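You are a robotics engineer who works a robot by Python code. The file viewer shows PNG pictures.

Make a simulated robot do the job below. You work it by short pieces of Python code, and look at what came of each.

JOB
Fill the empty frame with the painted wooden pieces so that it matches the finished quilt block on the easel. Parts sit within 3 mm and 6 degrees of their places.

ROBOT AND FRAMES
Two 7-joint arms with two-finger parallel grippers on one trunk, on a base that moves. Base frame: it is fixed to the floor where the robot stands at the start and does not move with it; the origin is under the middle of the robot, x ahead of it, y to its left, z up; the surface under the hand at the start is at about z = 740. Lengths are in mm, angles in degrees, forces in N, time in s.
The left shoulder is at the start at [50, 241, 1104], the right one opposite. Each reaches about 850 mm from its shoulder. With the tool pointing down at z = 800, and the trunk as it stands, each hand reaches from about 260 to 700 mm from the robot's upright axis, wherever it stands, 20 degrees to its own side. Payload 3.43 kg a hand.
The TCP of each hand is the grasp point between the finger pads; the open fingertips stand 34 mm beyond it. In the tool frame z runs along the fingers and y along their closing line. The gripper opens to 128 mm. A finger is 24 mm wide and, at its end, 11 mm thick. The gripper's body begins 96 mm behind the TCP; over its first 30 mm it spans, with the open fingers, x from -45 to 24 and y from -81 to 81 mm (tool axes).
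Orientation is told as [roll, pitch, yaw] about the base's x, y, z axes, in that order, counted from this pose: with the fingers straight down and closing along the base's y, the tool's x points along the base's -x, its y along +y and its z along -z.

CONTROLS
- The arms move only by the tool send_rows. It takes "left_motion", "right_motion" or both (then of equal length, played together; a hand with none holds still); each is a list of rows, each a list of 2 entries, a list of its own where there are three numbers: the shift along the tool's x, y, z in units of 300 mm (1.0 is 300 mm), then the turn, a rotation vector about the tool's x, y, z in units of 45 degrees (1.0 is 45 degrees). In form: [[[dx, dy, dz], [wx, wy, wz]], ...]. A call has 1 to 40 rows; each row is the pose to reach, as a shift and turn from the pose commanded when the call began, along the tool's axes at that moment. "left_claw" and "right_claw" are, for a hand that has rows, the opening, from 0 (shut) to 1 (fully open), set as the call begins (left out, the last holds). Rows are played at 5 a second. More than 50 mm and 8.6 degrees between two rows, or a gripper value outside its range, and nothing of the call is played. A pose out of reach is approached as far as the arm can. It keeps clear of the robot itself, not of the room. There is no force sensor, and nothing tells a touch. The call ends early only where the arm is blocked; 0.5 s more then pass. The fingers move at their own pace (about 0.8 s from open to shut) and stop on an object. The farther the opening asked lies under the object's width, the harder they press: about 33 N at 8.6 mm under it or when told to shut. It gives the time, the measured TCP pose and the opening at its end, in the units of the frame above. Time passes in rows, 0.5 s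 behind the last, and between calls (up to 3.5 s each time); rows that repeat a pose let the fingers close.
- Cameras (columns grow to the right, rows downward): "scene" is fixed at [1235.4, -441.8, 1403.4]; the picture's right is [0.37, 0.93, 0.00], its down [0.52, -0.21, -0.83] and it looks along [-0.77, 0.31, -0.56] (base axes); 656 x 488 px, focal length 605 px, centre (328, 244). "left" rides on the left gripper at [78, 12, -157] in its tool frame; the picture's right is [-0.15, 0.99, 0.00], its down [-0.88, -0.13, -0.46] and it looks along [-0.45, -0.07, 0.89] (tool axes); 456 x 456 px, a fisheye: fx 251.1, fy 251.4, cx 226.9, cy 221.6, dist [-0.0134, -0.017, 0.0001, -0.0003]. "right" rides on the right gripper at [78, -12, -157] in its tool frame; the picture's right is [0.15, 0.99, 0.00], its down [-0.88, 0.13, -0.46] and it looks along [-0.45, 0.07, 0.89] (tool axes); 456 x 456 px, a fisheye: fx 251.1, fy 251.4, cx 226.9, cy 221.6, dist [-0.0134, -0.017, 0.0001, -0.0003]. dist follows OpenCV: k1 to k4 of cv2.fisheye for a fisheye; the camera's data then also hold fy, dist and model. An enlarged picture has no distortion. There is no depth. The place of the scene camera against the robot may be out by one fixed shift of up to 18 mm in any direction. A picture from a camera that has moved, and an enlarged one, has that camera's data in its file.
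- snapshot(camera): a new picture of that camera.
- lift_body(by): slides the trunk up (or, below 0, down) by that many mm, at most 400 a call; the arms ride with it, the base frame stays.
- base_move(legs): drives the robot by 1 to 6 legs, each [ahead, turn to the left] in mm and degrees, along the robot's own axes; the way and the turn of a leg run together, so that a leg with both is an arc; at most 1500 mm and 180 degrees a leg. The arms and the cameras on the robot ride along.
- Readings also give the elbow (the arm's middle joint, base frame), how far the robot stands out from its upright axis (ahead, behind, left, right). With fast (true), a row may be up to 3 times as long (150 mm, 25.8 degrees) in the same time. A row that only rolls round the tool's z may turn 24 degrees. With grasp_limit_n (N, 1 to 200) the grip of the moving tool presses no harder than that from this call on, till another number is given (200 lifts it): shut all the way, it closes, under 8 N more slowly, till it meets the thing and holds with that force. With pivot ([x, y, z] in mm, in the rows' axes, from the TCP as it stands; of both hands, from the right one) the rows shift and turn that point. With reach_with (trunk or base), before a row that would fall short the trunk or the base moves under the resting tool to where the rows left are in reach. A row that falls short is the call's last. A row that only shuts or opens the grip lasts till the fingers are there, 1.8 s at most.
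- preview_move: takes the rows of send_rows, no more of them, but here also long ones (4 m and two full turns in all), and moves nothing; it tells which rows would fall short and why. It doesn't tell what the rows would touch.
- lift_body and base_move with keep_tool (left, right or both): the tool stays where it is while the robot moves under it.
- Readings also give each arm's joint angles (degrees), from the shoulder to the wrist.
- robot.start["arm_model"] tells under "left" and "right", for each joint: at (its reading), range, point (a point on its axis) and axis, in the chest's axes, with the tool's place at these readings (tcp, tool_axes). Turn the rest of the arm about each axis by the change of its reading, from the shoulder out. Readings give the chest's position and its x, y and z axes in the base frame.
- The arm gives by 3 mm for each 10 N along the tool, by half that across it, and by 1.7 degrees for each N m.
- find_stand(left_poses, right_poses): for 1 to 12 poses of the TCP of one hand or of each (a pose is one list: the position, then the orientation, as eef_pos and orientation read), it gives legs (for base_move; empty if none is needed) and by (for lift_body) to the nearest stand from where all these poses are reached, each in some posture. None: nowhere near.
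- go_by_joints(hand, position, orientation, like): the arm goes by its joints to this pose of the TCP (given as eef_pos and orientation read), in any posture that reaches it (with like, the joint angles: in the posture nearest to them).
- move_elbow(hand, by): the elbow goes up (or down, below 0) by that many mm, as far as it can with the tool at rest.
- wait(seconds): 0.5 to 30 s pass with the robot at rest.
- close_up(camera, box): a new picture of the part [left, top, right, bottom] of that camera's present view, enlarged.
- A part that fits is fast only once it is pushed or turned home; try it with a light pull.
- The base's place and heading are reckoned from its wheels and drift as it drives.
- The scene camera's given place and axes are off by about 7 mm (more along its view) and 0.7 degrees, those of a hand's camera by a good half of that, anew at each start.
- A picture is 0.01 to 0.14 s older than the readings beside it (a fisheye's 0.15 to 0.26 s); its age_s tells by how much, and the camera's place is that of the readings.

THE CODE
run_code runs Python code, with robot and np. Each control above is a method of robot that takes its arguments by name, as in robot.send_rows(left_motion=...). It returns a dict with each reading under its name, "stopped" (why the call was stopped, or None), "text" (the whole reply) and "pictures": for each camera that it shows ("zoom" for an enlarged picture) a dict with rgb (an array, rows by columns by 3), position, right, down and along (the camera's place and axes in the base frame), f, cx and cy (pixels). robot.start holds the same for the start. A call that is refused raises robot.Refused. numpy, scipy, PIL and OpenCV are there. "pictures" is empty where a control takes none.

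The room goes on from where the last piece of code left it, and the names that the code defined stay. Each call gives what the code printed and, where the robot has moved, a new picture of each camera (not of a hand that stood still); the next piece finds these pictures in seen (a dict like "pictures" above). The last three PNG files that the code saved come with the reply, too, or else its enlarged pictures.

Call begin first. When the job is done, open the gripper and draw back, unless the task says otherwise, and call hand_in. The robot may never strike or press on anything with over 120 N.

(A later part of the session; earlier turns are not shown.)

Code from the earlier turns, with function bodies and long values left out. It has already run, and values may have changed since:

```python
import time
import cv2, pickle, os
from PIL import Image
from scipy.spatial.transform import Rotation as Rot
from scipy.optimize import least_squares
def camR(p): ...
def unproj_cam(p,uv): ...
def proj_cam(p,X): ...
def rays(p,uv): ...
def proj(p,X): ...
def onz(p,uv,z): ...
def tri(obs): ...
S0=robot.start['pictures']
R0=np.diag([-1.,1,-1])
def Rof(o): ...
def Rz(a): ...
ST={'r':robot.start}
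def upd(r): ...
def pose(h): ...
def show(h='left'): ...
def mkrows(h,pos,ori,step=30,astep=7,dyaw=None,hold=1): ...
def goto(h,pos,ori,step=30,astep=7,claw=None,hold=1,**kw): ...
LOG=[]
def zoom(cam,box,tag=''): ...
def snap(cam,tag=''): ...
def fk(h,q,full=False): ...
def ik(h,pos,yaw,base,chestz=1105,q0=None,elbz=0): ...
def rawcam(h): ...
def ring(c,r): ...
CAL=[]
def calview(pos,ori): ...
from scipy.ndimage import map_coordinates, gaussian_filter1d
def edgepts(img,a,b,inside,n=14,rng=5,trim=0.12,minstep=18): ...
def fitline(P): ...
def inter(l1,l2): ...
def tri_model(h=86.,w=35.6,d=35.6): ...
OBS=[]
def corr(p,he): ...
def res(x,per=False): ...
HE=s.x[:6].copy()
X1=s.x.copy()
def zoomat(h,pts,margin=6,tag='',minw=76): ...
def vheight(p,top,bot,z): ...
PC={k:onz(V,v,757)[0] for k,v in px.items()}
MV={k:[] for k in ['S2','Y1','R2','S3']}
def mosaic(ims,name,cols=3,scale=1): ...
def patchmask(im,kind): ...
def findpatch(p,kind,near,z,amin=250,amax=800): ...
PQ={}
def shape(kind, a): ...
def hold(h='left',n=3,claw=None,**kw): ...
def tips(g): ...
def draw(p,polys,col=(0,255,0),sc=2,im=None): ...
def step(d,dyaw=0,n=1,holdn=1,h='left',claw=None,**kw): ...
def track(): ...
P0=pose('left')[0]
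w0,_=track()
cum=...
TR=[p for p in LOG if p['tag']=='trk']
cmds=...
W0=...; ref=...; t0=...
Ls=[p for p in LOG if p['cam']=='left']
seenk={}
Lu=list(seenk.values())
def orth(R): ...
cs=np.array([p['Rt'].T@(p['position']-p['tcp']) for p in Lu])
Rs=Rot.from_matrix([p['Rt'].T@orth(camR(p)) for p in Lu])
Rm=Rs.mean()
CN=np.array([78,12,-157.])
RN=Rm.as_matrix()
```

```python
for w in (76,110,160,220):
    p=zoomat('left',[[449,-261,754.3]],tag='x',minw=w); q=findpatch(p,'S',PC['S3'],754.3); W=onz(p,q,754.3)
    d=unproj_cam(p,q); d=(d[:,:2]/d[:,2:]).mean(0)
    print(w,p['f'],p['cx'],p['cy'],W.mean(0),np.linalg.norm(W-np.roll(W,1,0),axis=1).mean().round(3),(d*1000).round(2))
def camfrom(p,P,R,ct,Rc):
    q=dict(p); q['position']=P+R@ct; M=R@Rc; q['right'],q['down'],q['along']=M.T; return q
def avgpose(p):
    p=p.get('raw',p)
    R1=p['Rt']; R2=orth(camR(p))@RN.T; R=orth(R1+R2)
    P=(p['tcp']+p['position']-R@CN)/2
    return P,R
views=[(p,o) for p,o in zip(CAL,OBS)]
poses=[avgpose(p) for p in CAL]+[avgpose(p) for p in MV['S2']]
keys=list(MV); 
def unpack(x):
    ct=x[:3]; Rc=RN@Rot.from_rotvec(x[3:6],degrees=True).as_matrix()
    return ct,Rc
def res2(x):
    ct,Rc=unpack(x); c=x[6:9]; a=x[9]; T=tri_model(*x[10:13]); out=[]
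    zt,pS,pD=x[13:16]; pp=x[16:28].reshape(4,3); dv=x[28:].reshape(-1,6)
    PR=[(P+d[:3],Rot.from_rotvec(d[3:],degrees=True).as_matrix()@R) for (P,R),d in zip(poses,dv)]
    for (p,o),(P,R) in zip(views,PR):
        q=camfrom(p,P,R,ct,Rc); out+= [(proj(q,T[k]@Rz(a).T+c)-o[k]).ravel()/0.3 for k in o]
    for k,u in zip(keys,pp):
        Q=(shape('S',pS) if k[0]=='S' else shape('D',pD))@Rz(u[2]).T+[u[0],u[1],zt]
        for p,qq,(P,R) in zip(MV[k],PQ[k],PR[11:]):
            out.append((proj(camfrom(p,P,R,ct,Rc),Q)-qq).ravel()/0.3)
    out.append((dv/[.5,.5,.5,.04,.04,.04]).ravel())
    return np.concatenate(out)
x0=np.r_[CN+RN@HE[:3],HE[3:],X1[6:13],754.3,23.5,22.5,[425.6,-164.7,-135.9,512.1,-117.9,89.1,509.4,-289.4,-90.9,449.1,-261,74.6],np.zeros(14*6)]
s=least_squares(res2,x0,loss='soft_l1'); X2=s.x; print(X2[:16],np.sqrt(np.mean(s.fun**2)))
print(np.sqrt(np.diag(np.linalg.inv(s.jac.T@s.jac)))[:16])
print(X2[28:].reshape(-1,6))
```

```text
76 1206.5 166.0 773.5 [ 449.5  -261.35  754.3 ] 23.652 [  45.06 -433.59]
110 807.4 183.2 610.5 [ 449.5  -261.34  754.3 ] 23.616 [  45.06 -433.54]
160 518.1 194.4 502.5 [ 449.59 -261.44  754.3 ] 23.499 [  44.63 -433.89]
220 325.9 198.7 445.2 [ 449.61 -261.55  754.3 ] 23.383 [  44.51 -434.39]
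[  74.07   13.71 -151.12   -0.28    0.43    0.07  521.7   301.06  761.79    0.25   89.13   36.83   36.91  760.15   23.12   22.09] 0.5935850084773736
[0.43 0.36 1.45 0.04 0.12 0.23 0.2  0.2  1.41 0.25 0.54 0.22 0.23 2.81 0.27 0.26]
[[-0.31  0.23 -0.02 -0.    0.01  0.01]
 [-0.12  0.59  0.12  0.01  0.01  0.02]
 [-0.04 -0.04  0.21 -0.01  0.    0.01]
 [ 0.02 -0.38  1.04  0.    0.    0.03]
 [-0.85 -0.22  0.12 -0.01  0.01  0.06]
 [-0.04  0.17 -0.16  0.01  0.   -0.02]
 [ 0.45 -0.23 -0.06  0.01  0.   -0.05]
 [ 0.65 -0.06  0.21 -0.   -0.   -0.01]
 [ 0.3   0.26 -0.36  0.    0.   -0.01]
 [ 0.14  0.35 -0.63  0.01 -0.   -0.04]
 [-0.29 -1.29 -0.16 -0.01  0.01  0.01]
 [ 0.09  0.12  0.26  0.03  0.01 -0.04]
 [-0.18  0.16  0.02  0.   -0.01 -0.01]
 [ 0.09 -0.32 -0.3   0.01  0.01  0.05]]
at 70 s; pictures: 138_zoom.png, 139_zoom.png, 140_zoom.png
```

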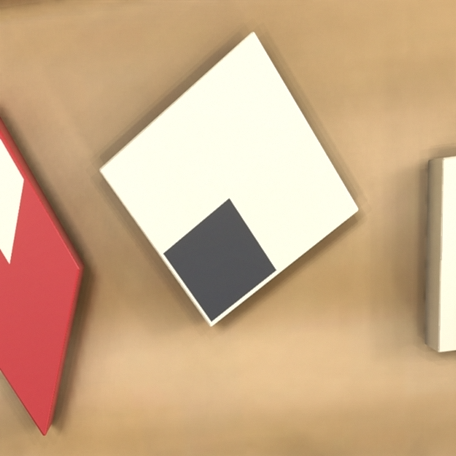

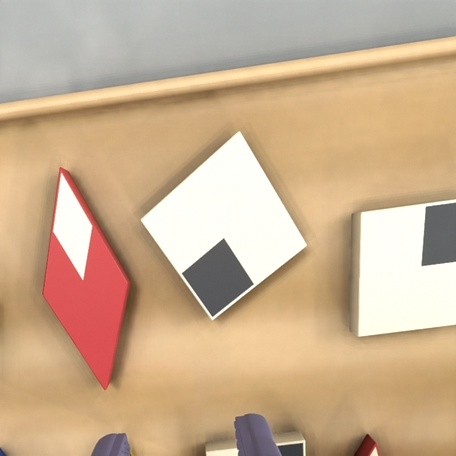

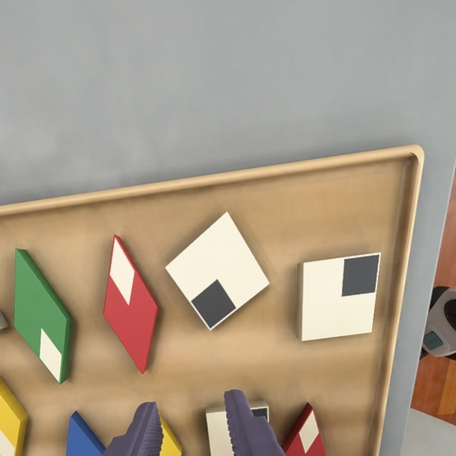

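```python
CMD={'P':np.mean([p['tcp']-c for p,c in zip(TR,cmds)],0),'R':orth(np.mean([avgpose(p)[1] for p in TR],0)),'n':6}
def yawof(R): return np.degrees(np.arctan2(-R[1,0],-R[0,0]))
def oriof(R): return Rot.from_matrix(R@R0).as_euler('xyz',degrees=True)
def blend():
    P,R=pose('left'); e=P-CMD['P']; w=Rot.from_matrix(R@CMD['R'].T).as_rotvec(degrees=True)
    if np.linalg.norm(e)>4.5 or np.linalg.norm(w)>1.2: print('!! off the command',e,w); return
    CMD['n']=min(CMD['n']+1,12); CMD['P']=CMD['P']+e/CMD['n']; CMD['R']=Rot.from_rotvec(w/CMD['n'],degrees=True).as_matrix()@CMD['R']
def path(wps,claw=None,hold=2,mix=True,**kw):
    """wps: list of (pos, R, mm per row, deg per row); left hand, from the tracked command"""
    P0,Rc=CMD['P'],CMD['R']; rows=[]; P,R=P0,Rc
    for pos,Rt,stp,ast in wps:
        pos=np.array(pos,float); w=Rot.from_matrix(R.T@Rt).as_rotvec(degrees=True)
        n=int(max(1,np.ceil(np.linalg.norm(pos-P)/stp),np.ceil(np.linalg.norm(w)/ast)))
        for i in range(1,n+1):
            Pi=P+(pos-P)*i/n; Ri=R@Rot.from_rotvec(w*i/n,degrees=True).as_matrix()
            rows.append([list(Rc.T@(Pi-P0)/300),list(Rot.from_matrix(Rc.T@Ri).as_rotvec(degrees=True)/45)])
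        P,R=pos,Rt
    rows+=[rows[-1]]*hold; assert len(rows)<=40,len(rows)
    a={'left_motion':rows}
    if claw is not None: a['left_claw']=claw
    r=upd(robot.send_rows(**a,**kw)); CMD['P'],CMD['R']=P,R
    if r['stopped']:
        print('STOPPED',r['stopped'],r['text']); CMD['P'],CMD['R']=pose('left'); CMD['n']=1; raise RuntimeError('stopped')
    if mix: blend()
    return r
def go(pos,yaw=None,stp=30,ast=7.5,**kw):
    Rt=CMD['R'] if yaw is None else (Rof([0,0,yaw]) if np.ndim(yaw)==0 else Rof(yaw))
    return path([(pos,Rt,stp,ast)],**kw)
PXO=0.35
CT=X2[:3].copy(); RC=RN@Rot.from_rotvec(X2[3:6],degrees=True).as_matrix()
def mycam(p):
    q=camfrom(p,CMD['P'],CMD['R'],CT,RC); return q
def look(pts,margin=4,minw=76,tag=''):
    uv=proj(mycam(S0['left']),pts); lo=uv.min(0)-margin; hi=uv.max(0)+margin
    c=(lo+hi)/2; w=min(max((hi-lo).max(),minw),455); c=np.clip(c,w/2,456-w/2)
    p=zoom('left',[c[0]-w/2,c[1]-w/2,c[0]+w/2,c[1]+w/2],tag); p['cx']-=PXO; p['cy']-=PXO
    p['cP'],p['cR']=CMD['P'].copy(),CMD['R'].copy()
    q=mycam(p); q['raw']=p; return q
def visible(X,gap):
    d=(X-CMD['P'])@CMD['R']-CT; dc=d@RC
    if np.degrees(np.arctan2(np.hypot(dc[0],dc[1]),dc[2]))>48 or dc[1]/dc[2]>0.12: return False
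    t=d*(34-CT[2])/d[2]+CT
    return t[0]>22 or abs(t[1])<gap/2-12
PQ0={'S1':[349,-264],'S2':[425.6,-164.7],'S3':[449,-261],'Y1':[512,-118],'R2':[509.4,-289.4],'B1':[573,-122],'G1':[572,-237],'R1':[383,-153]}
CV=[]
def calv(pos,ori):
    go(pos,ori,claw=1.0,mix=False); o={}
    for k in ['S2','S3','Y1','R2','B1','G1']:
        X=np.r_[PQ0[k],757.5]
        if not visible(X,128): continue
        p=look([X])
        try: o[k]=(p['raw'],findpatch(p,'S' if k[0]=='S' else 'D',PC[k],757.5))
        except Exception as e: print('miss',k)
    CV.append(o); print(np.round(CMD['P'],1),pose('left')[0]-CMD['P'],oriof(CMD['R']),ST['r']['left_orientation'],list(o))
for pos,ori in [([480,-170,850],90),([400,-170,860],90),([620,-170,860],90),([500,-120,1010],90),([500,-300,960],90),([560,-200,850],0),([620,-320,900],0),([600,-80,1000],0),([480,-220,900],[0,22,0]),([480,-230,860],-70)]:
    calv(pos,ori)
show()
```

```text
[ 480. -170.  850.] [1.5 1.7 0.1] [ 0.  0. 90.] [0.0, -0.1, 90.1] ['S2', 'S3', 'Y1', 'R2', 'G1']
[ 400. -170.  860.] [ 0.7  0.8 -0.4] [ 0.  0. 90.] [-0.1, -0.1, 90.1] ['S2', 'S3', 'R2', 'G1']
[ 620. -170.  860.] [-0.1  1.1 -0.3] [ 0.  0. 90.] [0.1, -0.1, 90.0] ['S3', 'R2', 'B1', 'G1']
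[ 500. -120. 1010.] [ 2.9 -0.6  2.6] [ 0.  0. 90.] [-0.1, 0.0, 90.1] ['S2', 'S3', 'Y1', 'R2', 'B1', 'G1']
[ 500. -300.  960.] [-1.4 -1.1 -0.1] [ 0.  0. 90.] [0.1, -0.2, 90.1] ['S2', 'S3', 'R2', 'G1']
[ 560. -200.  850.] [-1.4  1.6 -0.4] [0. 0. 0.] [0.1, -0.1, -0.5] ['S2', 'S3', 'Y1', 'R2', 'G1']
[ 620. -320.  900.] [-0.1 -1.  -1.7] [0. 0. 0.] [0.0, -0.1, -0.3] ['S3', 'R2', 'B1', 'G1']
[ 600.  -80. 1000.] [-0.7 -2.3  0. ] [0. 0. 0.] [-0.1, -0.2, -0.3] ['S2', 'S3', 'Y1', 'R2', 'B1', 'G1']
[ 480. -220.  900.] [0.4 0.1 0.1] [ 0. 22.  0.] [0.6, 22.2, -0.2] ['S2', 'S3', 'R2']
[ 480. -230.  860.] [-2.  -0.6 -0.4] [  0.   0. -70.] [0.3, 0.2, -70.4] ['S2', 'S3', 'Y1', 'R2', 'B1']
t 89.5 left [478.0, -230.6, 859.6] [0.3, 0.2, -70.4] gap 128.1 q [75.9, 56.9, -77.8, 104.9, -97.4, 92.6, -145.3] elb [539.0, 62.8, 1086.5] base [0.2, 2.8, -58.2] chestz 1127.6 stopped None
at 90 s; pictures: scene, left, 194_zoom.png, 195_zoom.png, 196_zoom.png
```

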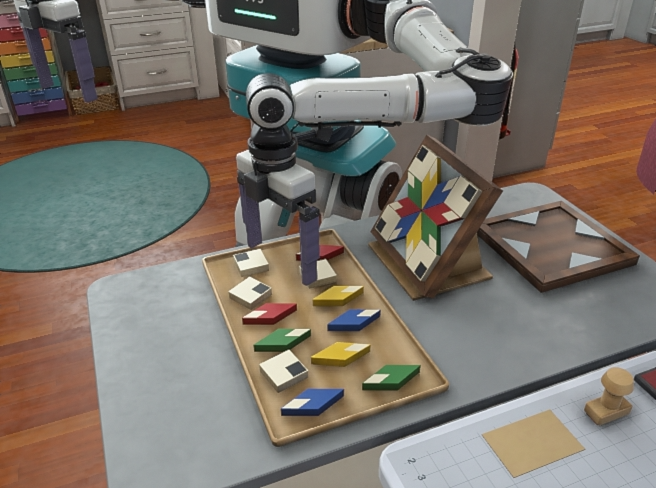

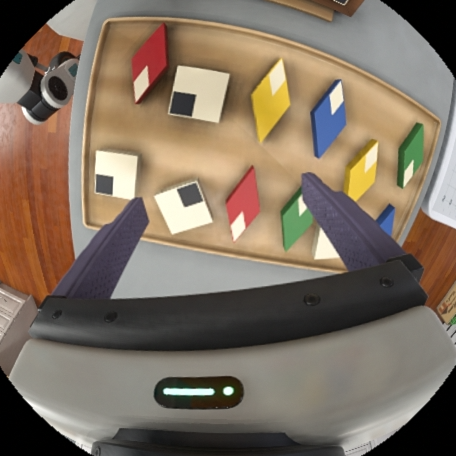

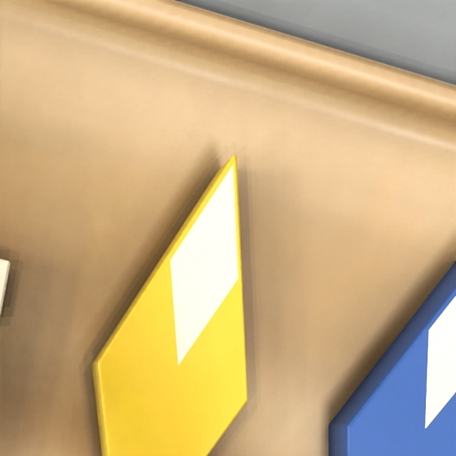

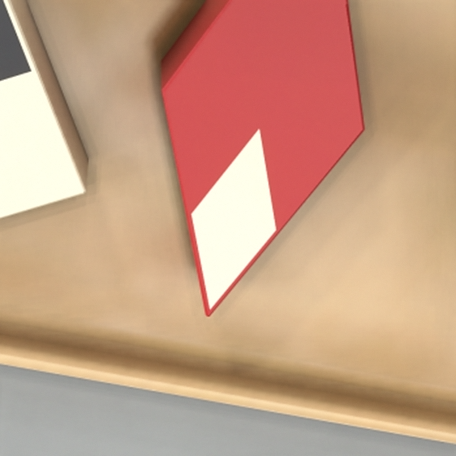

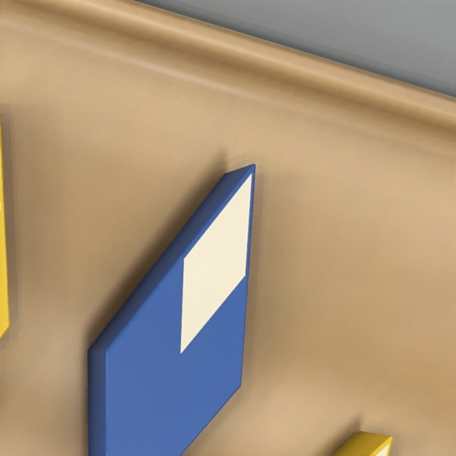

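```python
KS=['S2','S3','Y1','R2','B1','G1']
def shifted(p):
    q=dict(p); q['cx']-=PXO; q['cy']-=PXO; return q
VW=[]  # (pose, sigma, [(picture, key, pixels)])
for p,o in zip(CAL,OBS): VW.append((avgpose(p),0.65,[(shifted(p),k,o[k]) for k in o]))
for i in range(3): VW.append((avgpose(MV['S2'][i]),0.65,[(shifted(MV[k][i]['raw']),k,PQ[k][i]) for k in MV]))
for o in CV:
    p=list(o.values())[0][0]; VW.append((avgpose(p),0.65,[(o[k][0],k,o[k][1]) for k in o]))
def res3(x,per=False):
    ct,Rc=unpack(x); c=x[6:9]; a=x[9]; T=tri_model(*x[10:13]); out=[]
    zt,pS,pD=x[13:16]; pp=dict(zip(KS,x[16:34].reshape(6,3))); tl=x[34:36]; dv=x[36:].reshape(-1,6)
    for j,(((P,R),sg,ob),d) in enumerate(zip(VW,dv)):
        P=P+d[:3]; R=Rot.from_rotvec(d[3:],degrees=True).as_matrix()@R
        for p,k,uv in ob:
            if isinstance(k,str):
                u=pp[k]; Q=(shape('S',pS) if k[0]=='S' else shape('D',pD))@Rz(u[2]).T+[u[0],u[1],zt+tl[0]*(u[0]-500)/1000+tl[1]*(u[1]+200)/1000]
            else: Q=T[k]@Rz(a).T+c
            out.append((proj(camfrom(p,P,R,ct,Rc),Q)-uv).ravel()/0.35)
    if per: return out
    out.append((dv/[.65,.65,.65,.1,.1,.1]).ravel()); out.append(tl/0.5)
    return np.concatenate(out)
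x0=np.r_[X2[:13],757.5,23.3,22.3,[425.6,-164.7,-135.9,449.1,-261,74.6,512.1,-117.9,89.1,509.4,-289.4,-90.9,573,-122,90,572,-237,90],0,0,np.zeros(len(VW)*6)]
t0=time.time(); s=least_squares(res3,x0,loss='soft_l1',max_nfev=25); X3=s.x; print(time.time()-t0,X3[:16],X3[34:36],np.sqrt(np.mean(s.fun**2)))
print(np.sqrt(np.diag(np.linalg.inv(s.jac.T@s.jac)))[:16])
print(X3[36:].reshape(-1,6)[14:]); print(np.round([np.sqrt(np.mean(r_**2))*.35 for r_ in res3(X3,True)],2))
for o,d in zip(CV,X3[36:].reshape(-1,6)[14:]):
    p=list(o.values())[0][0]; P,R=avgpose(p); print('true-cmd',P+d[:3]-p['cP'],Rot.from_matrix(Rot.from_rotvec(d[3:],degrees=True).as_matrix()@R@p['cR'].T).as_rotvec(degrees=True))
CT,RC=unpack(X3)
```

```text
34.61354064941406 [  74.06   13.91 -150.3    -0.22    0.52   -0.28  521.64  301.06  761.58    0.62   88.99   36.78   36.86  758.49   23.2    22.16] [0.06 0.04] 1.070271521373573
[0.29 0.3  1.27 0.06 0.08 0.14 0.24 0.24 1.51 0.15 0.43 0.18 0.19 1.39 0.05 0.05]
[[-0.26  0.08 -0.45  0.08  0.28  0.02]
 [-0.35 -0.02  0.31 -0.23  0.17 -0.04]
 [-0.76  0.32 -0.33  0.54  0.53  0.  ]
 [-0.08  0.11  0.03  0.06  0.48 -0.  ]
 [ 0.11  0.01  0.01  0.37 -0.05 -0.05]
 [-0.12  0.16 -0.26  0.09  0.13  0.03]
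 [-0.23  0.58 -0.3   0.35  0.06  0.05]
 [-0.16  0.1  -0.13  0.12  0.3  -0.02]
 [-0.13 -0.27 -0.15 -0.4   0.2   0.09]
 [-0.4   0.03  0.23 -0.14  0.56 -0.01]]
[0.14 0.39 0.16 0.11 0.21 0.29 0.21 0.21 0.17 0.27 0.14 0.14 0.28 0.44 0.35 0.35 0.2  0.17 0.19 0.21 0.18 0.12 0.18 0.16 0.17 0.29 0.16 0.13 0.19
 0.34 0.31 0.26 0.29 0.17 0.2  0.26 0.3  0.39 0.11 0.21 0.18 0.22 0.41 0.39 0.08 0.21 0.19 0.05 0.06 0.12 0.15 0.12 0.11 0.08 0.2  0.09 0.17 0.2
 0.17 0.08 0.42 0.28 0.29 0.27 0.47 0.26 0.29 0.64 0.44 0.2  0.1  0.17 0.24 0.72 0.55 0.35 0.27 0.18 0.57 0.1  0.17 0.13 0.14 0.53 0.18 0.24 0.88
 0.33 0.43 0.21 0.32 0.31 1.51 0.43 0.12 0.11 0.26 0.33 0.44 0.43 0.44 0.75]
true-cmd [ 1.44  1.75 -0.41] [0.2  0.25 0.  ]
true-cmd [ 0.49  1.49 -0.26] [-0.12  0.08  0.  ]
true-cmd [-0.56  1.68 -0.61] [0.65 0.6  0.01]
true-cmd [ 2.66 -1.05  2.48] [0.05 0.34 0.  ]
true-cmd [-0.98 -0.17  0.09] [ 0.57  0.   -0.03]
true-cmd [-1.12  0.65 -1.22] [ 0.2   0.06 -0.49]
true-cmd [ 0.04 -0.88 -1.76] [ 0.43 -0.02 -0.28]
true-cmd [-0.17 -2.47  0.91] [ 0.07  0.11 -0.32]
true-cmd [-0.58 -0.88 -0.95] [ 0.12  0.31 -0.39]
true-cmd [-1.39 -0.89 -0.39] [ 0.14  0.42 -0.43]
at 90 s; pictures: none, as the robot has not moved
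```

```python
go([520,-380,860],0,claw=1.0)
FT=[]
for g in (128,90,52,20):
    hold(claw=g/128,n=5); gg=ST['r']['left_finger_gap']
    for sgn in (1,-1):
        X=np.array([[12,sgn*gg/2,34]])@CMD['R'].T+CMD['P']
        p=look(X); FT.append((gg,sgn,p))
    print(gg)
ims=[]
for gg,sgn,p in FT:
    T=tips(gg)@CMD['R'].T+CMD['P']; im=draw(p,[T[:4],T[4:]]); ims.append(im[356:556,356:556].repeat(2,0).repeat(2,1))
mosaic(ims[0::2]+ims[1::2],'m.png',4)
```

```text
128.1
90.1
52.0
19.7
at 98 s; pictures: scene, left, m.png
```

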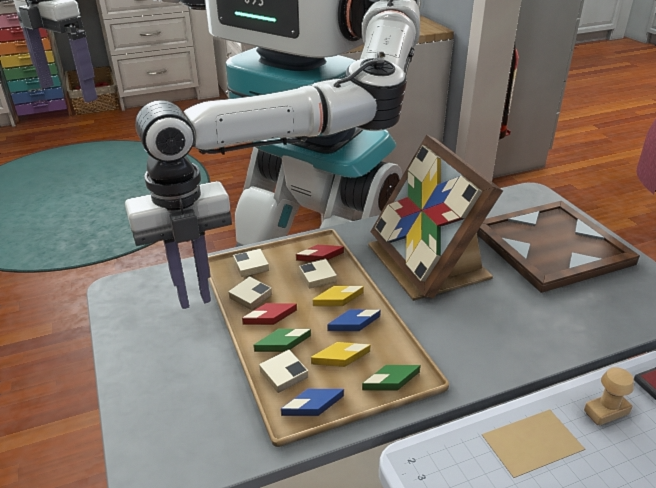

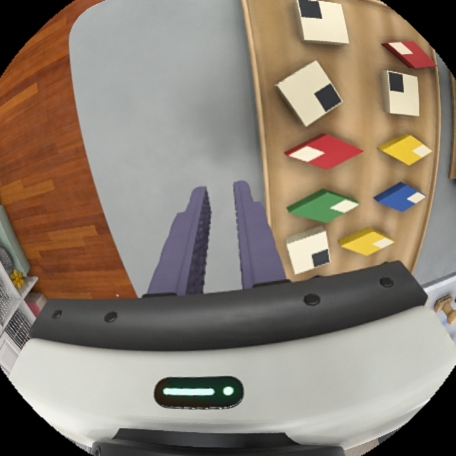

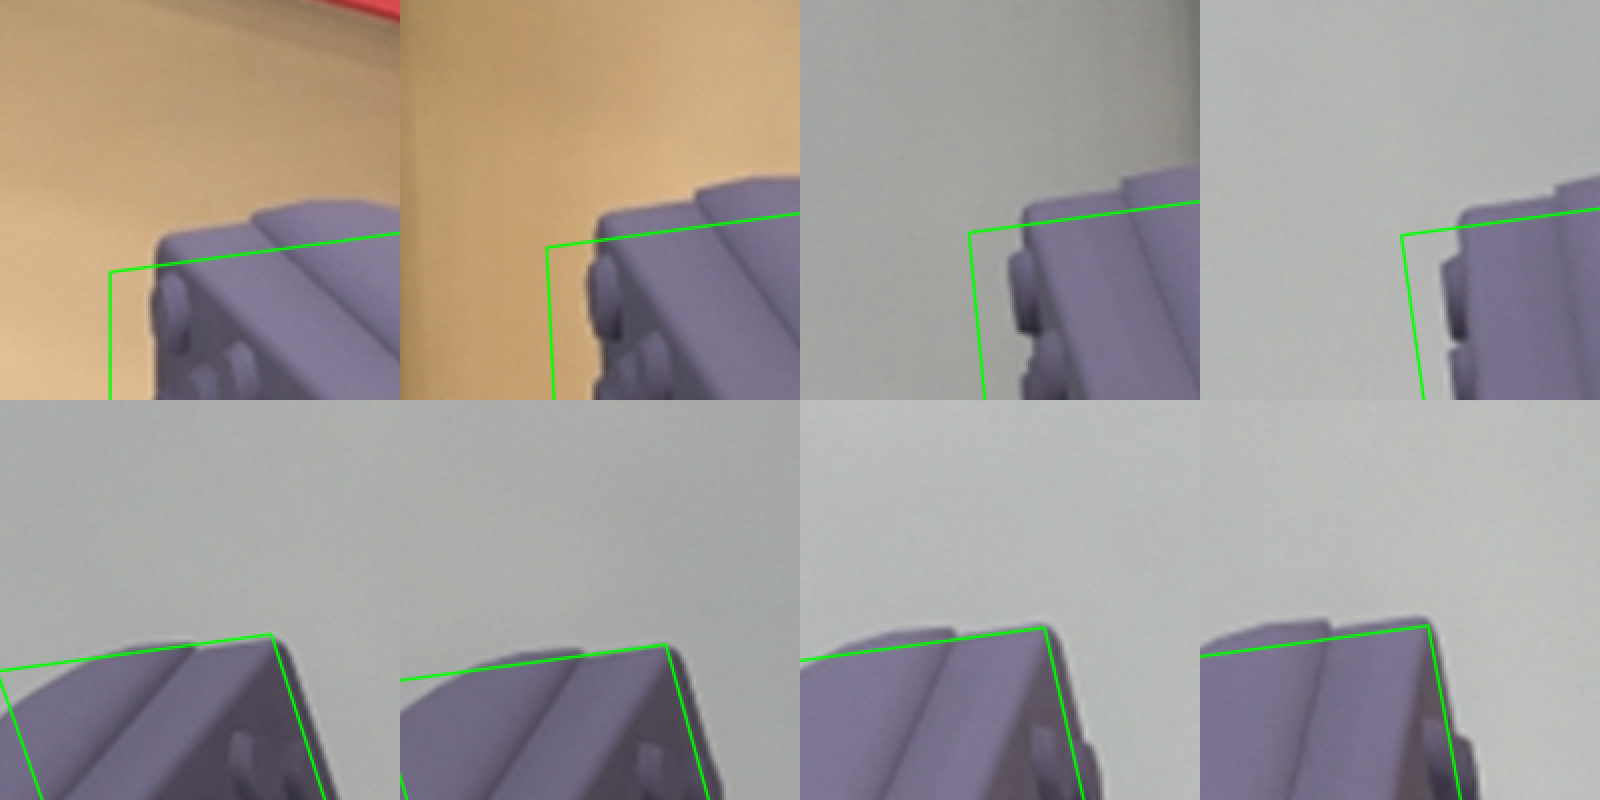

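```python
from scipy.sparse import lil_matrix
# fingertip pad corners read from the mosaic (mosaic px -> zoom px)
fpx=[(157,236),(277,637),(597,215),(676,644),(1023,206),(1052,624),(1460,210),(1433,616)]
FO=[]
for (gg,sgn,p),(u,v),col in zip(FT,fpx,[0,0,1,1,2,2,3,3]):
    u-=400*col; v-=(0 if sgn>0 else 400)
    uv=(np.array([u,v])+0.5)/4+178-0.5; FO.append((gg,sgn,p['raw'],uv))
def pj(p,Xc,K):
    x=Xc[:,:2]/Xc[:,2:]; r2=(x**2).sum(1,keepdims=True)
    return x*(1+K[0]/100+K[1]/100*r2)*p['f']+[p['cx']+K[2],p['cy']+K[2]]
NG=50
def res4(x,per=False,sK=1.0,sz=0.3,sr=0.07,wf=1.0):
    ct,Rc=unpack(x); c=x[6:9]; a=x[9]; T=[t@Rz(a).T+c for t in tri_model(*x[10:13])]; out=[]
    zt,pS,pD=x[13:16]; pp=x[16:40].reshape(6,4); K=x[40:43]; fg=x[43:47]; tb=x[47:49]; dv=x[NG:].reshape(-1,6)
    Q={k:(shape('S',pS) if k[0]=='S' else shape('D',pD))@Rz(u[2]).T+[u[0],u[1],zt+u[3]] for k,u in zip(KS,pp)}
    Q.update(dict(enumerate(T))); dR=Rot.from_rotvec(dv[:,3:],degrees=True).as_matrix()
    for j,((P,R),sg,ob) in enumerate(VW):
        P=P+dv[j,:3]; R=dR[j]@R; C=P+R@ct; M=R@Rc
        for p,k,uv in ob: out.append((pj(p,(Q[k]-C)@M,K)-uv).ravel()/0.3)
    if per: return out
    for gg,sgn,p,uv in FO:
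        out.append(wf*(pj(p,(np.array([[12+fg[0],fg[1]+sgn*(gg/2+fg[2]),34+fg[3]]])-ct)@Rc,K)-uv).ravel()/0.7)
    out+= [(dv/[.55,.55,.55,sr,sr,sr]).ravel(),pp[:,3]/sz,K/[sK,sK,1],fg/[0.5,0.3,2,0.2],tb,x[49:50]]
    return np.concatenate(out)
def gn(f,x,it=6):
    for i in range(it):
        r=f(x); w=1/np.sqrt(np.sqrt(1+(r/2)**2))
        J=np.stack([(f(x+1e-4*e)-r)/1e-4 for e in np.eye(len(x))],1)
        dx=np.linalg.lstsq(J*w[:,None],-r*w,rcond=None)[0]; x=x+dx
        if np.abs(dx).max()<2e-3: break
    return x,np.sqrt(np.diag(np.linalg.pinv((J*w[:,None]).T@(J*w[:,None])))),np.sum(8*(np.sqrt(1+(f(x)/2)**2)-1))
x0=np.r_[X3[:16],np.c_[X3[16:34].reshape(6,3),np.zeros(6)].ravel(),np.zeros(10),np.zeros(len(VW)*6)]
for kw in [dict(sK=0.001,sz=0.01),dict(sK=1,sz=0.01),dict(sK=0.001,sz=2),dict(sK=1,sz=2)]:
    x,sd,c=gn(lambda x:res4(x,**kw),x0); x0=x
    print(kw,round(c),x[:16],'dz',x[19:40:4],'K',x[40:43],'fg',x[43:47],'rot rms',x[NG:].reshape(-1,6).std(0))
X4=x; print(sd[:16],sd[40:47])
```

```text
{'sK': 0.001, 'sz': 0.01} 265 [  74.02   13.73 -150.91   -0.26    0.33    0.25  521.67  301.1   762.1     0.05   88.99   36.78   36.85  759.24   23.17   22.17] dz [ 0.  0. -0. -0.  0. -0.] K [-0.    0.    0.05] fg [0.15 0.46 0.92 0.  ] rot rms [0.4  0.37 0.32 0.06 0.06 0.04]
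{'sK': 1, 'sz': 0.01} 254 [  73.6    13.65 -150.23   -0.25    0.33    0.25  521.69  301.11  761.94    0.05   89.12   36.83   36.91  759.06   23.2    22.2 ] dz [ 0.  0. -0.  0.  0. -0.] K [-0.37 -0.1   0.04] fg [0.08 0.45 0.91 0.01] rot rms [0.41 0.36 0.34 0.06 0.04 0.04]
{'sK': 0.001, 'sz': 2} 262 [  73.98   13.71 -150.92   -0.25    0.33    0.25  521.68  301.1   762.07    0.05   89.     36.79   36.86  759.25   23.16   22.17] dz [ 0.04  0.06 -0.16  0.04  0.02  0.  ] K [-0.    0.    0.06] fg [0.14 0.46 0.92 0.  ] rot rms [0.4  0.37 0.32 0.06 0.06 0.04]
{'sK': 1, 'sz': 2} 249 [  73.49   13.63 -150.18   -0.24    0.34    0.25  521.7   301.12  761.9     0.05   89.13   36.84   36.92  759.05   23.2    22.21] dz [ 0.01  0.09 -0.19  0.07  0.02 -0.  ] K [-0.41 -0.11  0.05] fg [0.05 0.45 0.91 0.01] rot rms [0.41 0.37 0.35 0.06 0.04 0.04]
[0.24 0.19 0.42 0.03 0.03 0.04 0.18 0.18 1.04 0.05 0.33 0.14 0.14 1.02 0.04 0.04] [0.12 0.05 0.15 0.18 0.14 0.07 0.2 ]
at 98 s; pictures: none, as the robot has not moved
```

```python
X4,sd,c=gn(lambda x:res4(x,sK=0.001,sz=0.01),X4); CT,RC=unpack(X4); PXO=0.35-X4[42]; print(CT,PXO)
DIM={'S':dict(a=51.2,p=23.17,off=18.37),'D':dict(a=36.0/np.sin(np.pi/4),p=22.17,off=23.75)}
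ZT=759.2
def kindof(k): return 'S' if k[0]=='S' else 'D'
def body(kind): return shape(kind,DIM[kind]['a'])
def patch(kind): return shape(kind,DIM[kind]['p'])+[DIM[kind]['off'],0,0]
def place(Q,x):
    R=Rz(x[3])
    if len(x)>4: R=Rot.from_rotvec([x[4],x[5],0],degrees=True).as_matrix()@R
    return Q@R.T+x[:3]
def isfinger(c): return (c[...,2]>c[...,1]+8)&(c[...,0]>c[...,1]-2)&(c[...,2]>c[...,0]-3)
def colat(img,uv):
    return np.stack([map_coordinates(img[...,k].astype(float),[uv[:,1],uv[:,0]],order=1,mode='nearest') for k in range(3)],1)
def measure(p,a,b,ins,rng,test=None,n=14,trim=0.12,minstep=16):
    A,B,I=proj(p,np.array([a,b,ins]))
    if np.linalg.norm(A-B)<6: return np.zeros((0,2))
    E=edgepts(p['rgb'],A,B,I,n=n,rng=rng,trim=trim,minstep=minstep)
    if len(E)==0: return E
    t=(B-A)/np.linalg.norm(B-A); nn=np.array([-t[1],t[0]]); nn*=-np.sign(nn@(I-A))
    ci=colat(p['rgb'],E-2.5*nn); co=colat(p['rgb'],E+2.5*nn)
    ok=~isfinger(co)&~isfinger(ci)
    if test is not None: ok&=test(ci)
    return E[ok]
def linres(p,a,b,E):
    A,B=proj(p,np.array([a,b])); t=(B-A)/np.linalg.norm(B-A); return (E-A)@np.array([t[1],-t[0]])
def piece_edges(kind,x,p,outer=True):
    Pp=patch(kind); B=body(kind); ed=[(Pp[i],Pp[(i+1)%4],Pp.mean(0),'p') for i in range(4)]
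    if outer:
        for i in range(4):
            a,b=B[i],B[(i+1)%4]
            if i==0: a=a+(b-a)*0.52
            if i==3: b=b+(a-b)*0.52
            W=place(np.array([a,b]),x); e=W[1]-W[0]; n=np.array([e[1],-e[0],0]); n/=np.linalg.norm(n)
            if (p['position']-W[0])@n/(p['position'][2]-x[2])<0.0: ed.append((a,b,np.zeros(3),'o%d'%i))
    return ed
def init_piece(p,kind,near,z):
    q=findpatch(p,kind,np.array(near),z); W=onz(p,q,z); u=W[0]-W[2]; u/=np.linalg.norm(u)
    return np.r_[(W.mean(0)-u*DIM[kind]['off'])[:2],z,np.degrees(np.arctan2(u[1],u[0]))]
def fit_piece(pics,kind,x0,free=(0,1,3),outer=True,verbose=False):
    x=np.array(x0,float); free=list(free)
    for it,(rng,out_) in enumerate([(3,False),(3,outer),(2,outer)]):
        M=[]
        for p in pics:
            for a,b,i_,tg in piece_edges(kind,x,p,out_):
                W=place(np.array([a,b,i_]),x); E=measure(p,*W,rng,trim=0.2 if tg=='p' else 0.12)
                if len(E)>=3: M.append((p,a,b,E,tg))
        def f(v,per=False):
            y=x.copy(); y[free]=v; r=[linres(p,*place(np.array([a,b]),y),E)*(1 if tg=='p' else 0.6) for p,a,b,E,tg in M]
            return r if per else np.concatenate(r)
        s=least_squares(f,x[free],loss='soft_l1',f_scale=0.3); x[free]=s.x
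    if verbose: print('   ',' '.join('%s:%d:%.2f'%(m[4],len(r),np.median(r)) for m,r in zip(M,f(s.x,True))))
    return x,np.sqrt(np.mean(s.fun**2))
TP={}
for pos,ks in [([470,-200,880],['S1','R1','S2','S3']),([590,-200,880],['Y1','R2','B1','G1']),([700,-200,880],['Y2','S4','G2','B2'])]:
    go(pos,0,claw=1.0)
    for k in ks:
        c=np.r_[PC[k][:2],ZT]; p=look(ring(c,40),margin=0)
        x=init_piece(p,kindof(k),c,ZT); x,e=fit_piece([p],kindof(k),x,verbose=True); TP[k]=x
        print(k,x,round(e,2),'free z',fit_piece([p],kindof(k),x,free=(0,1,2,3))[0][2].round(2))
    show()
```

```text
[  74.02   13.73 -150.91] 0.3047345566386741
    p:14:0.19 p:14:0.32 p:14:0.42 p:14:0.17 o0:14:0.18 o3:14:0.09
S1 [ 360.82 -251.36  759.2  -135.87] 0.26 free z 757.52
    p:14:0.08 p:14:0.07 p:14:0.13 p:14:0.03 o1:14:0.04 o2:14:-0.11 o3:14:0.01
R1 [ 383.2  -125.94  759.2   -97.63] 0.29 free z 758.96
    p:14:0.36 p:14:0.13 p:14:0.13 p:14:0.43 o1:14:0.55 o2:14:0.27
S2 [ 439.33 -153.07  759.2  -135.91] 0.35 free z 757.99
    p:14:0.45 p:14:0.17 p:14:0.11 p:14:0.25 o1:14:0.15 o2:14:0.70 o3:14:0.04
S3 [ 443.8  -277.64  759.2    74.17] 0.36 free z 758.04
t 99.9 left [469.1, -198.7, 880.6] [0.1, 0.1, -0.4] gap 128.1 q [76.6, 62.5, -75.0, 112.8, -94.4, 95.2, -73.0] elb [541.8, 90.6, 1095.3] base [0.2, 2.8, -58.2] chestz 1122.9 stopped None
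    p:14:0.04 p:14:0.34 p:14:0.15 p:14:0.11 o0:14:0.19 o1:14:-0.26 o3:14:0.10
Y1 [ 511.29 -143.78  759.2    88.92] 0.22 free z 758.58
    p:14:-0.15 p:14:0.02 p:14:0.04 p:14:-0.12 o0:14:1.08 o3:14:0.30
R2 [ 509.31 -264.65  759.2   -90.93] 0.47 free z 758.84
    p:14:-0.09 p:14:0.12 p:14:-0.14 p:14:-0.04 o2:14:0.03 o3:14:0.66
B1 [ 577.53 -144.72  759.2    88.95] 0.32 free z 759.04
    p:14:-0.20 p:14:0.07 p:14:-0.26 p:14:-0.10 o2:14:0.07 o3:14:0.86
G1 [ 575.66 -265.12  759.2    88.92] 0.4 free z 759.37
t 101.4 left [589.3, -200.6, 880.3] [0.1, 0.2, -0.4] gap 128.1 q [77.2, 63.0, -74.6, 90.1, -95.6, 94.1, -96.2] elb [540.8, 92.7, 1095.6] base [0.2, 2.8, -58.2] chestz 1127.7 stopped None
    p:14:0.21 p:14:0.59 p:14:0.25 p:14:0.20 o0:14:0.09 o1:14:0.02 o2:14:0.07 o3:14:0.32
Y2 [ 638.67 -195.03  759.2    83.13] 0.29 free z 758.14
    p:14:0.26 p:14:0.11 p:14:0.07 p:14:0.30 o1:14:0.27 o2:14:0.44 o3:14:0.05
S4 [ 636.79 -284.7   759.2    56.99] 0.26 free z 758.1
    p:14:0.09 p:14:-0.11 p:14:0.41 p:14:-0.02 o0:14:1.15 o1:14:0.18
G2 [ 709.31 -147.65  759.2   -90.67] 0.52 free z 758.02
    p:14:-0.08 p:14:-0.24 p:14:0.12 p:14:-0.16 o0:14:0.95 o1:14:0.15
B2 [ 707.45 -267.6   759.2   -90.62] 0.43 free z 759.07
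t 102.6 left [700.7, -200.4, 881.9] [0.0, 0.2, -0.4] gap 128.1 q [80.5, 54.9, -74.4, 58.5, -98.6, 94.1, -119.7] elb [540.6, 50.3, 1099.9] base [0.2, 2.8, -58.2] chestz 1127.7 stopped None
at 103 s; pictures: scene, left, 224_zoom.png, 225_zoom.png, 226_zoom.png
```

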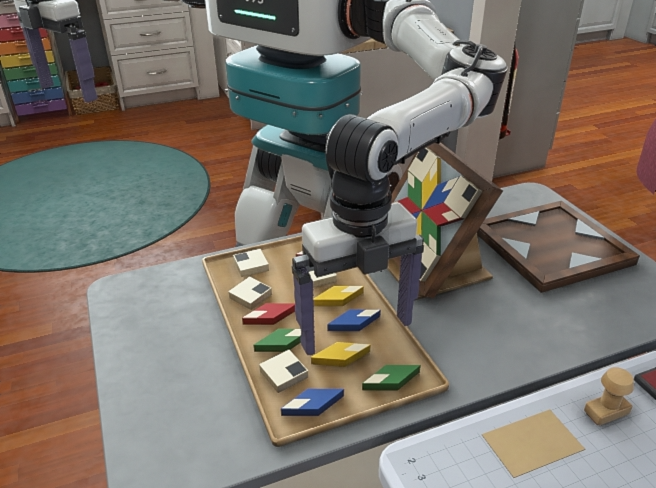

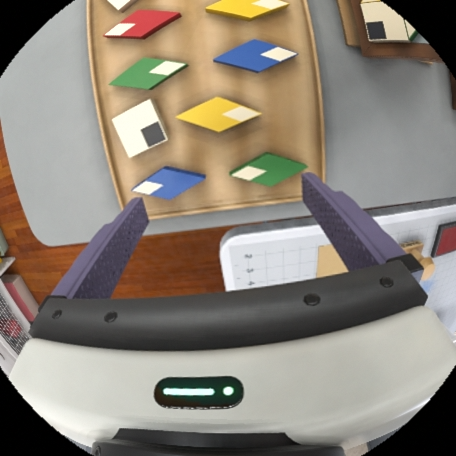

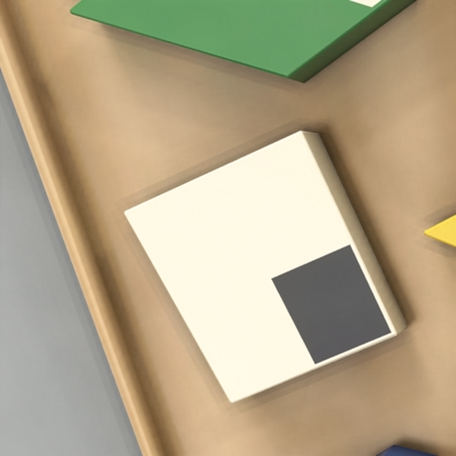

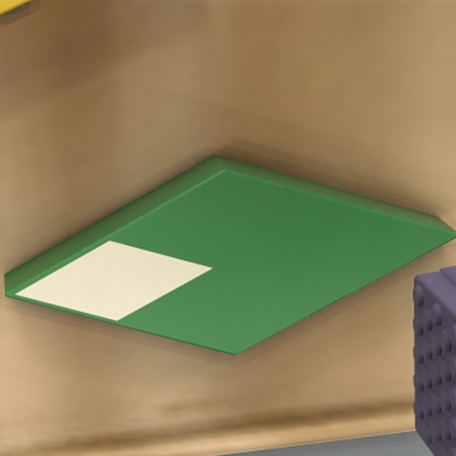

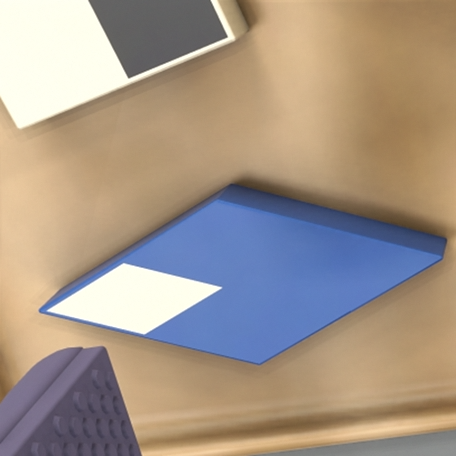

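```python
def uvec(a): return np.array([np.cos(np.radians(a)),np.sin(np.radians(a)),0])
def polydist(A,B):
    A=A[:,:2].astype(np.float32); B=B[:,:2].astype(np.float32); d=1e9
    for X,Y in ((A,B),(B,A)):
        for i in range(len(X)):
            for t in np.linspace(0,1,8,endpoint=False):
                q=X[i]+(X[(i+1)%len(X)]-X[i])*t; d=min(d,-cv2.pointPolygonTest(Y,(float(q[0]),float(q[1])),True))
    return d
def fingerpolys(P,yaw,gap):
    T=tips(gap); T[[2,3],1]+=1.5; T[[6,7],1]-=1.5; W=T@Rof([0,0,yaw]).T+P; return W[:4],W[4:]
def room(k,P,yaw,gap,others):
    return min([(round(min(polydist(F,place(body(kindof(j)),x)) for F in fingerpolys(P,yaw,gap)),1),j) for j,x in others.items() if j!=k])
for k,x in TP.items():
    if k[0]!='S':
        psi=x[3]+22.5; print(k,round(psi),room(k,x[:3]+7*uvec(psi),psi,44,TP))
    else: print(k,[(round(x[3]+o),room(k,x[:3],x[3]+o,59,TP)) for o in (45,-45)])
YOFF=0.45
def grip_pose(x,dpsi,delta,depth):
    psi=x[3]+dpsi; R=Rof([0,0,psi]); P=x[:3]+delta*uvec(psi)-R[:,1]*YOFF; P[2]=x[2]-depth+34
    return P,psi
def meas_piece(k,x,z=None,free=(0,1,3),verbose=False,reinit=True):
    kind=kindof(k); p=look(place(body(kind),x),margin=3)
    x0=init_piece(p,kind,x[:3],x[2]) if reinit else x
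    y,e=fit_piece([p],kind,x0,free=free,verbose=verbose); return y,e,p
P,psi=grip_pose(TP['R2'],22.5,7,7.5); print(P,psi)
go(P+[0,0,25],psi,claw=45/128); show()
y,e,p=meas_piece('R2',TP['R2'],free=(0,1,2,3),verbose=True); print(y,e)
Image.fromarray(draw(p,[place(body('D'),y),place(patch('D'),y)])).save('a.png')
```

```text
S1 [(-91, (7.4, 'S3')), (-181, (37.2, 'R1'))]
R1 -75 (-7.4, 'S2')
S2 [(-91, (1.7, 'R1')), (-181, (25.8, 'R1'))]
S3 [(119, (4.5, 'R2')), (29, (26.4, 'S1'))]
Y1 111 (7.1, 'S2')
R2 -68 (2.4, 'S3')
B1 111 (8.8, 'Y1')
G1 111 (6.1, 'S4')
Y2 106 (19.4, 'B1')
S4 [(102, (4.7, 'G1')), (12, (0.8, 'Y2'))]
G2 -68 (28.0, 'Y2')
B2 -68 (12.2, 'S4')
[ 511.47 -271.32  785.7 ] -68.43252383077322
t 105.1 left [512.3, -271.6, 809.8] [0.3, 0.0, -68.8] gap 45.1 q [72.2, 49.7, -79.3, 89.8, -101.7, 87.2, -151.4] elb [529.9, 27.5, 1064.7] base [0.2, 2.8, -58.2] chestz 1127.7 stopped None
    p:14:-0.18 p:14:-0.13 p:14:0.04 p:14:-0.24 o0:14:1.34 o1:14:0.14 o3:14:0.18
[ 508.17 -264.53  760.56  -91.32] 0.5365654109658227
at 105 s; pictures: scene, left, a.png
```

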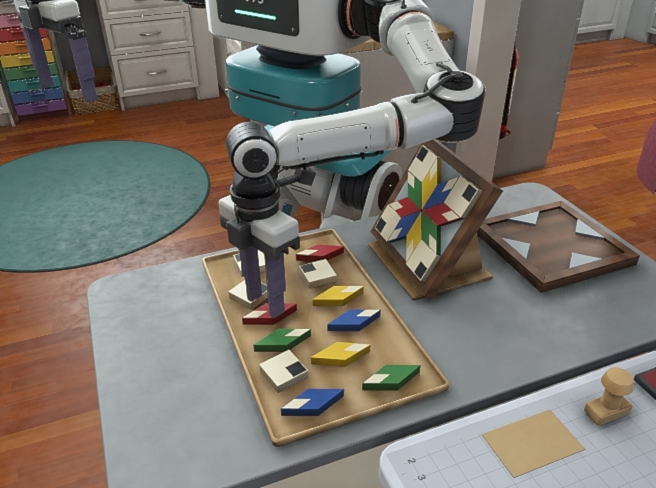

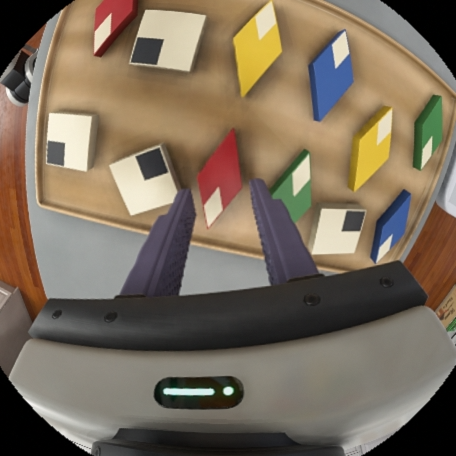

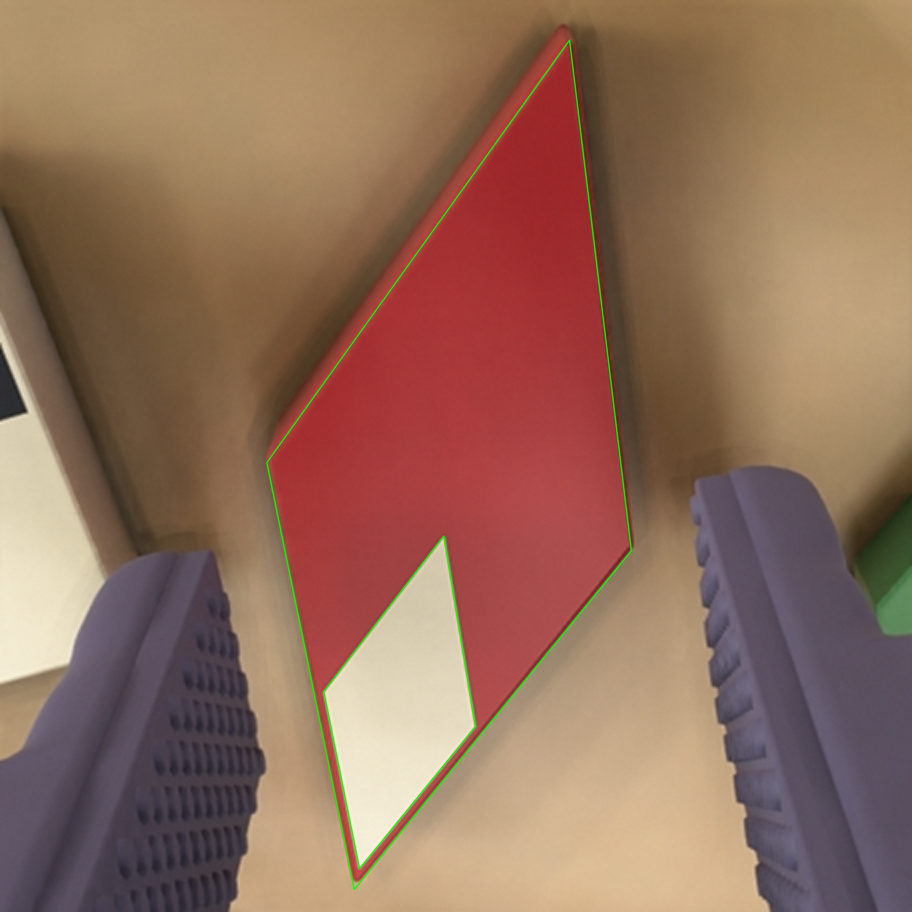

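```python
def intool(x):
    R=CMD['R']; return np.r_[(x[:3]-CMD['P'])@R, (x[3]-yawof(R)+180)%360-180]
r=upd(robot.move_elbow(hand='left',by=40)); show()
y,e,p=meas_piece('R2',y,free=(0,1,2,3)); print(y)
P,psi=grip_pose(y,22.5,7,7.5)
go(P+[0,0,11],psi,stp=8,claw=42/128,mix=False); show()
y,e,p=meas_piece('R2',y,free=(0,1,2,3),verbose=True); print(y,intool(y))
uv=proj(S0['scene'],y[:3])[0]; q=zoom('scene',[uv[0]-55,uv[1]-50,uv[0]+55,uv[1]+32])
p=look(ring(y[:3],45)); Image.fromarray(p['rgb']).save('a.png'); Image.fromarray(q['rgb']).save('b.png')
```

```text
t 106.3 left [512.0, -271.2, 809.3] [0.2, -0.1, -68.7] gap 45.1 q [84.9, 50.0, -97.2, 89.8, -93.6, 79.0, -150.1] elb [537.0, 23.8, 1102.8] base [0.2, 2.8, -58.2] chestz 1126.6 stopped None
[ 508.54 -264.91  762.31  -91.05]
t 107.1 left [511.4, -272.3, 799.0] [0.2, 0.0, -68.7] gap 41.9 q [83.7, 49.6, -97.5, 89.4, -94.3, 77.8, -150.0] elb [532.1, 17.3, 1099.4] base [0.2, 2.8, -58.2] chestz 1126.7 stopped None
    p:14:-0.18 p:14:-0.12 p:14:0.03 p:14:-0.24 o0:14:1.32 o1:14:0.09 o3:14:0.20
[ 508.19 -264.25  759.78  -91.21] [  7.74   0.36  40.03 -22.66]
at 107 s; pictures: scene, left, a.png, b.png
```

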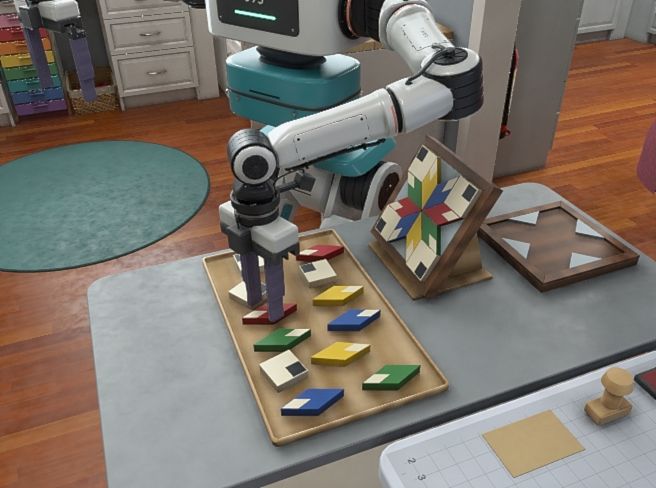

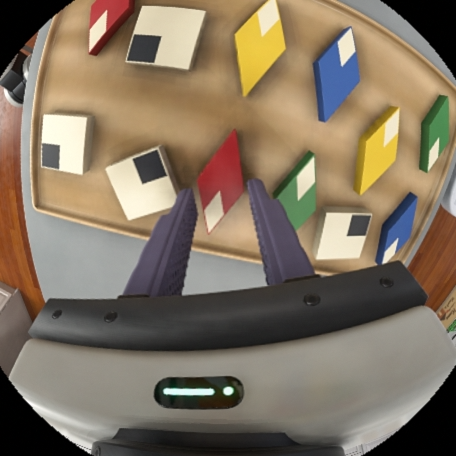

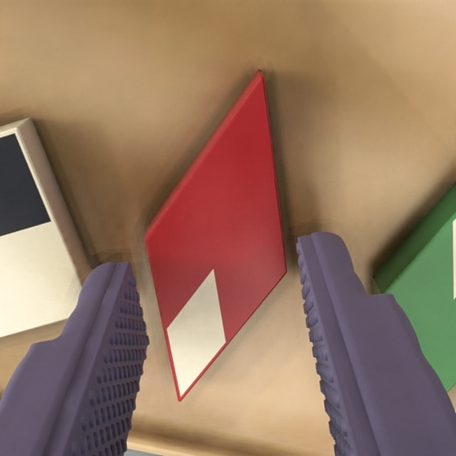

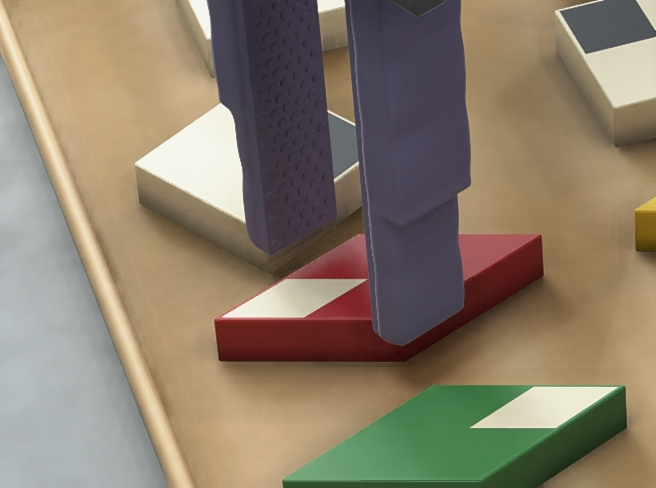

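```python
P,psi=grip_pose(y,22.5,7,7.5)
go(P,psi,stp=5,mix=False); show()
y,e,p=meas_piece('R2',y,free=(0,1,2,3),verbose=True); print(y,intool(y))
q1=zoom('scene',[uv[0]-55,uv[1]-50,uv[0]+55,uv[1]+32])
r=hold(claw=0.0,n=6,grasp_limit_n=10); show()
y2,e,p=meas_piece('R2',y,free=(0,1,2,3),verbose=True); print(y2,intool(y2))
q2=zoom('scene',[uv[0]-55,uv[1]-50,uv[0]+55,uv[1]+32])
Image.fromarray(draw(p,[place(body('D'),y2),place(patch('D'),y2)])).save('a.png'); mosaic([q1['rgb'],q2['rgb']],'b.png',2)
```

```text
t 108.2 left [510.2, -270.3, 785.9] [0.2, 0.0, -68.7] gap 41.9 q [85.1, 49.0, -101.3, 88.9, -93.3, 75.0, -149.8] elb [533.4, 18.5, 1101.6] base [0.2, 2.8, -58.2] chestz 1122.9 stopped None
code9:23: RuntimeWarning: Mean of empty slice.
  c=P.mean(0); u,s,vt=np.linalg.svd(P-c); n=vt[1]; r=(P-c)@n
numpy/_core/_methods.py:136: RuntimeWarning: invalid value encountered in divide
  ret = um.true_divide(
numpy/_core/_methods.py:222: RuntimeWarning: Degrees of freedom <= 0 for slice
  ret = _var(a, axis=axis, dtype=dtype, out=out, ddof=ddof,
numpy/_core/_methods.py:180: RuntimeWarning: invalid value encountered in divide
  arrmean = um.true_divide(arrmean, div, out=arrmean,
numpy/_core/_methods.py:214: RuntimeWarning: invalid value encountered in scalar divide
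  ret = ret.dtype.type(ret / rcount)
Traceback (most recent call last):
  File "code32", line 4, in <module>
    y,e,p=meas_piece('R2',y,free=(0,1,2,3),verbose=True); print(y,intool(y))
          ~~~~~~~~~~^^^^^^^^^^^^^^^^^^^^^^^^^^^^^^^^^^^^
  File "code30", line 25, in meas_piece
    y,e=fit_piece([p],kind,x0,free=free,verbose=verbose); return y,e,p
        ~~~~~~~~~^^^^^^^^^^^^^^^^^^^^^^^^^^^^^^^^^^^^^^^
  File "code29", line 51, in fit_piece
    s=least_squares(f,x[free],loss='soft_l1',f_scale=0.3); x[free]=s.x
ValueError: Initial guess is outside of provided bounds
at 108 s; pictures: scene, left, 239_zoom.png
```

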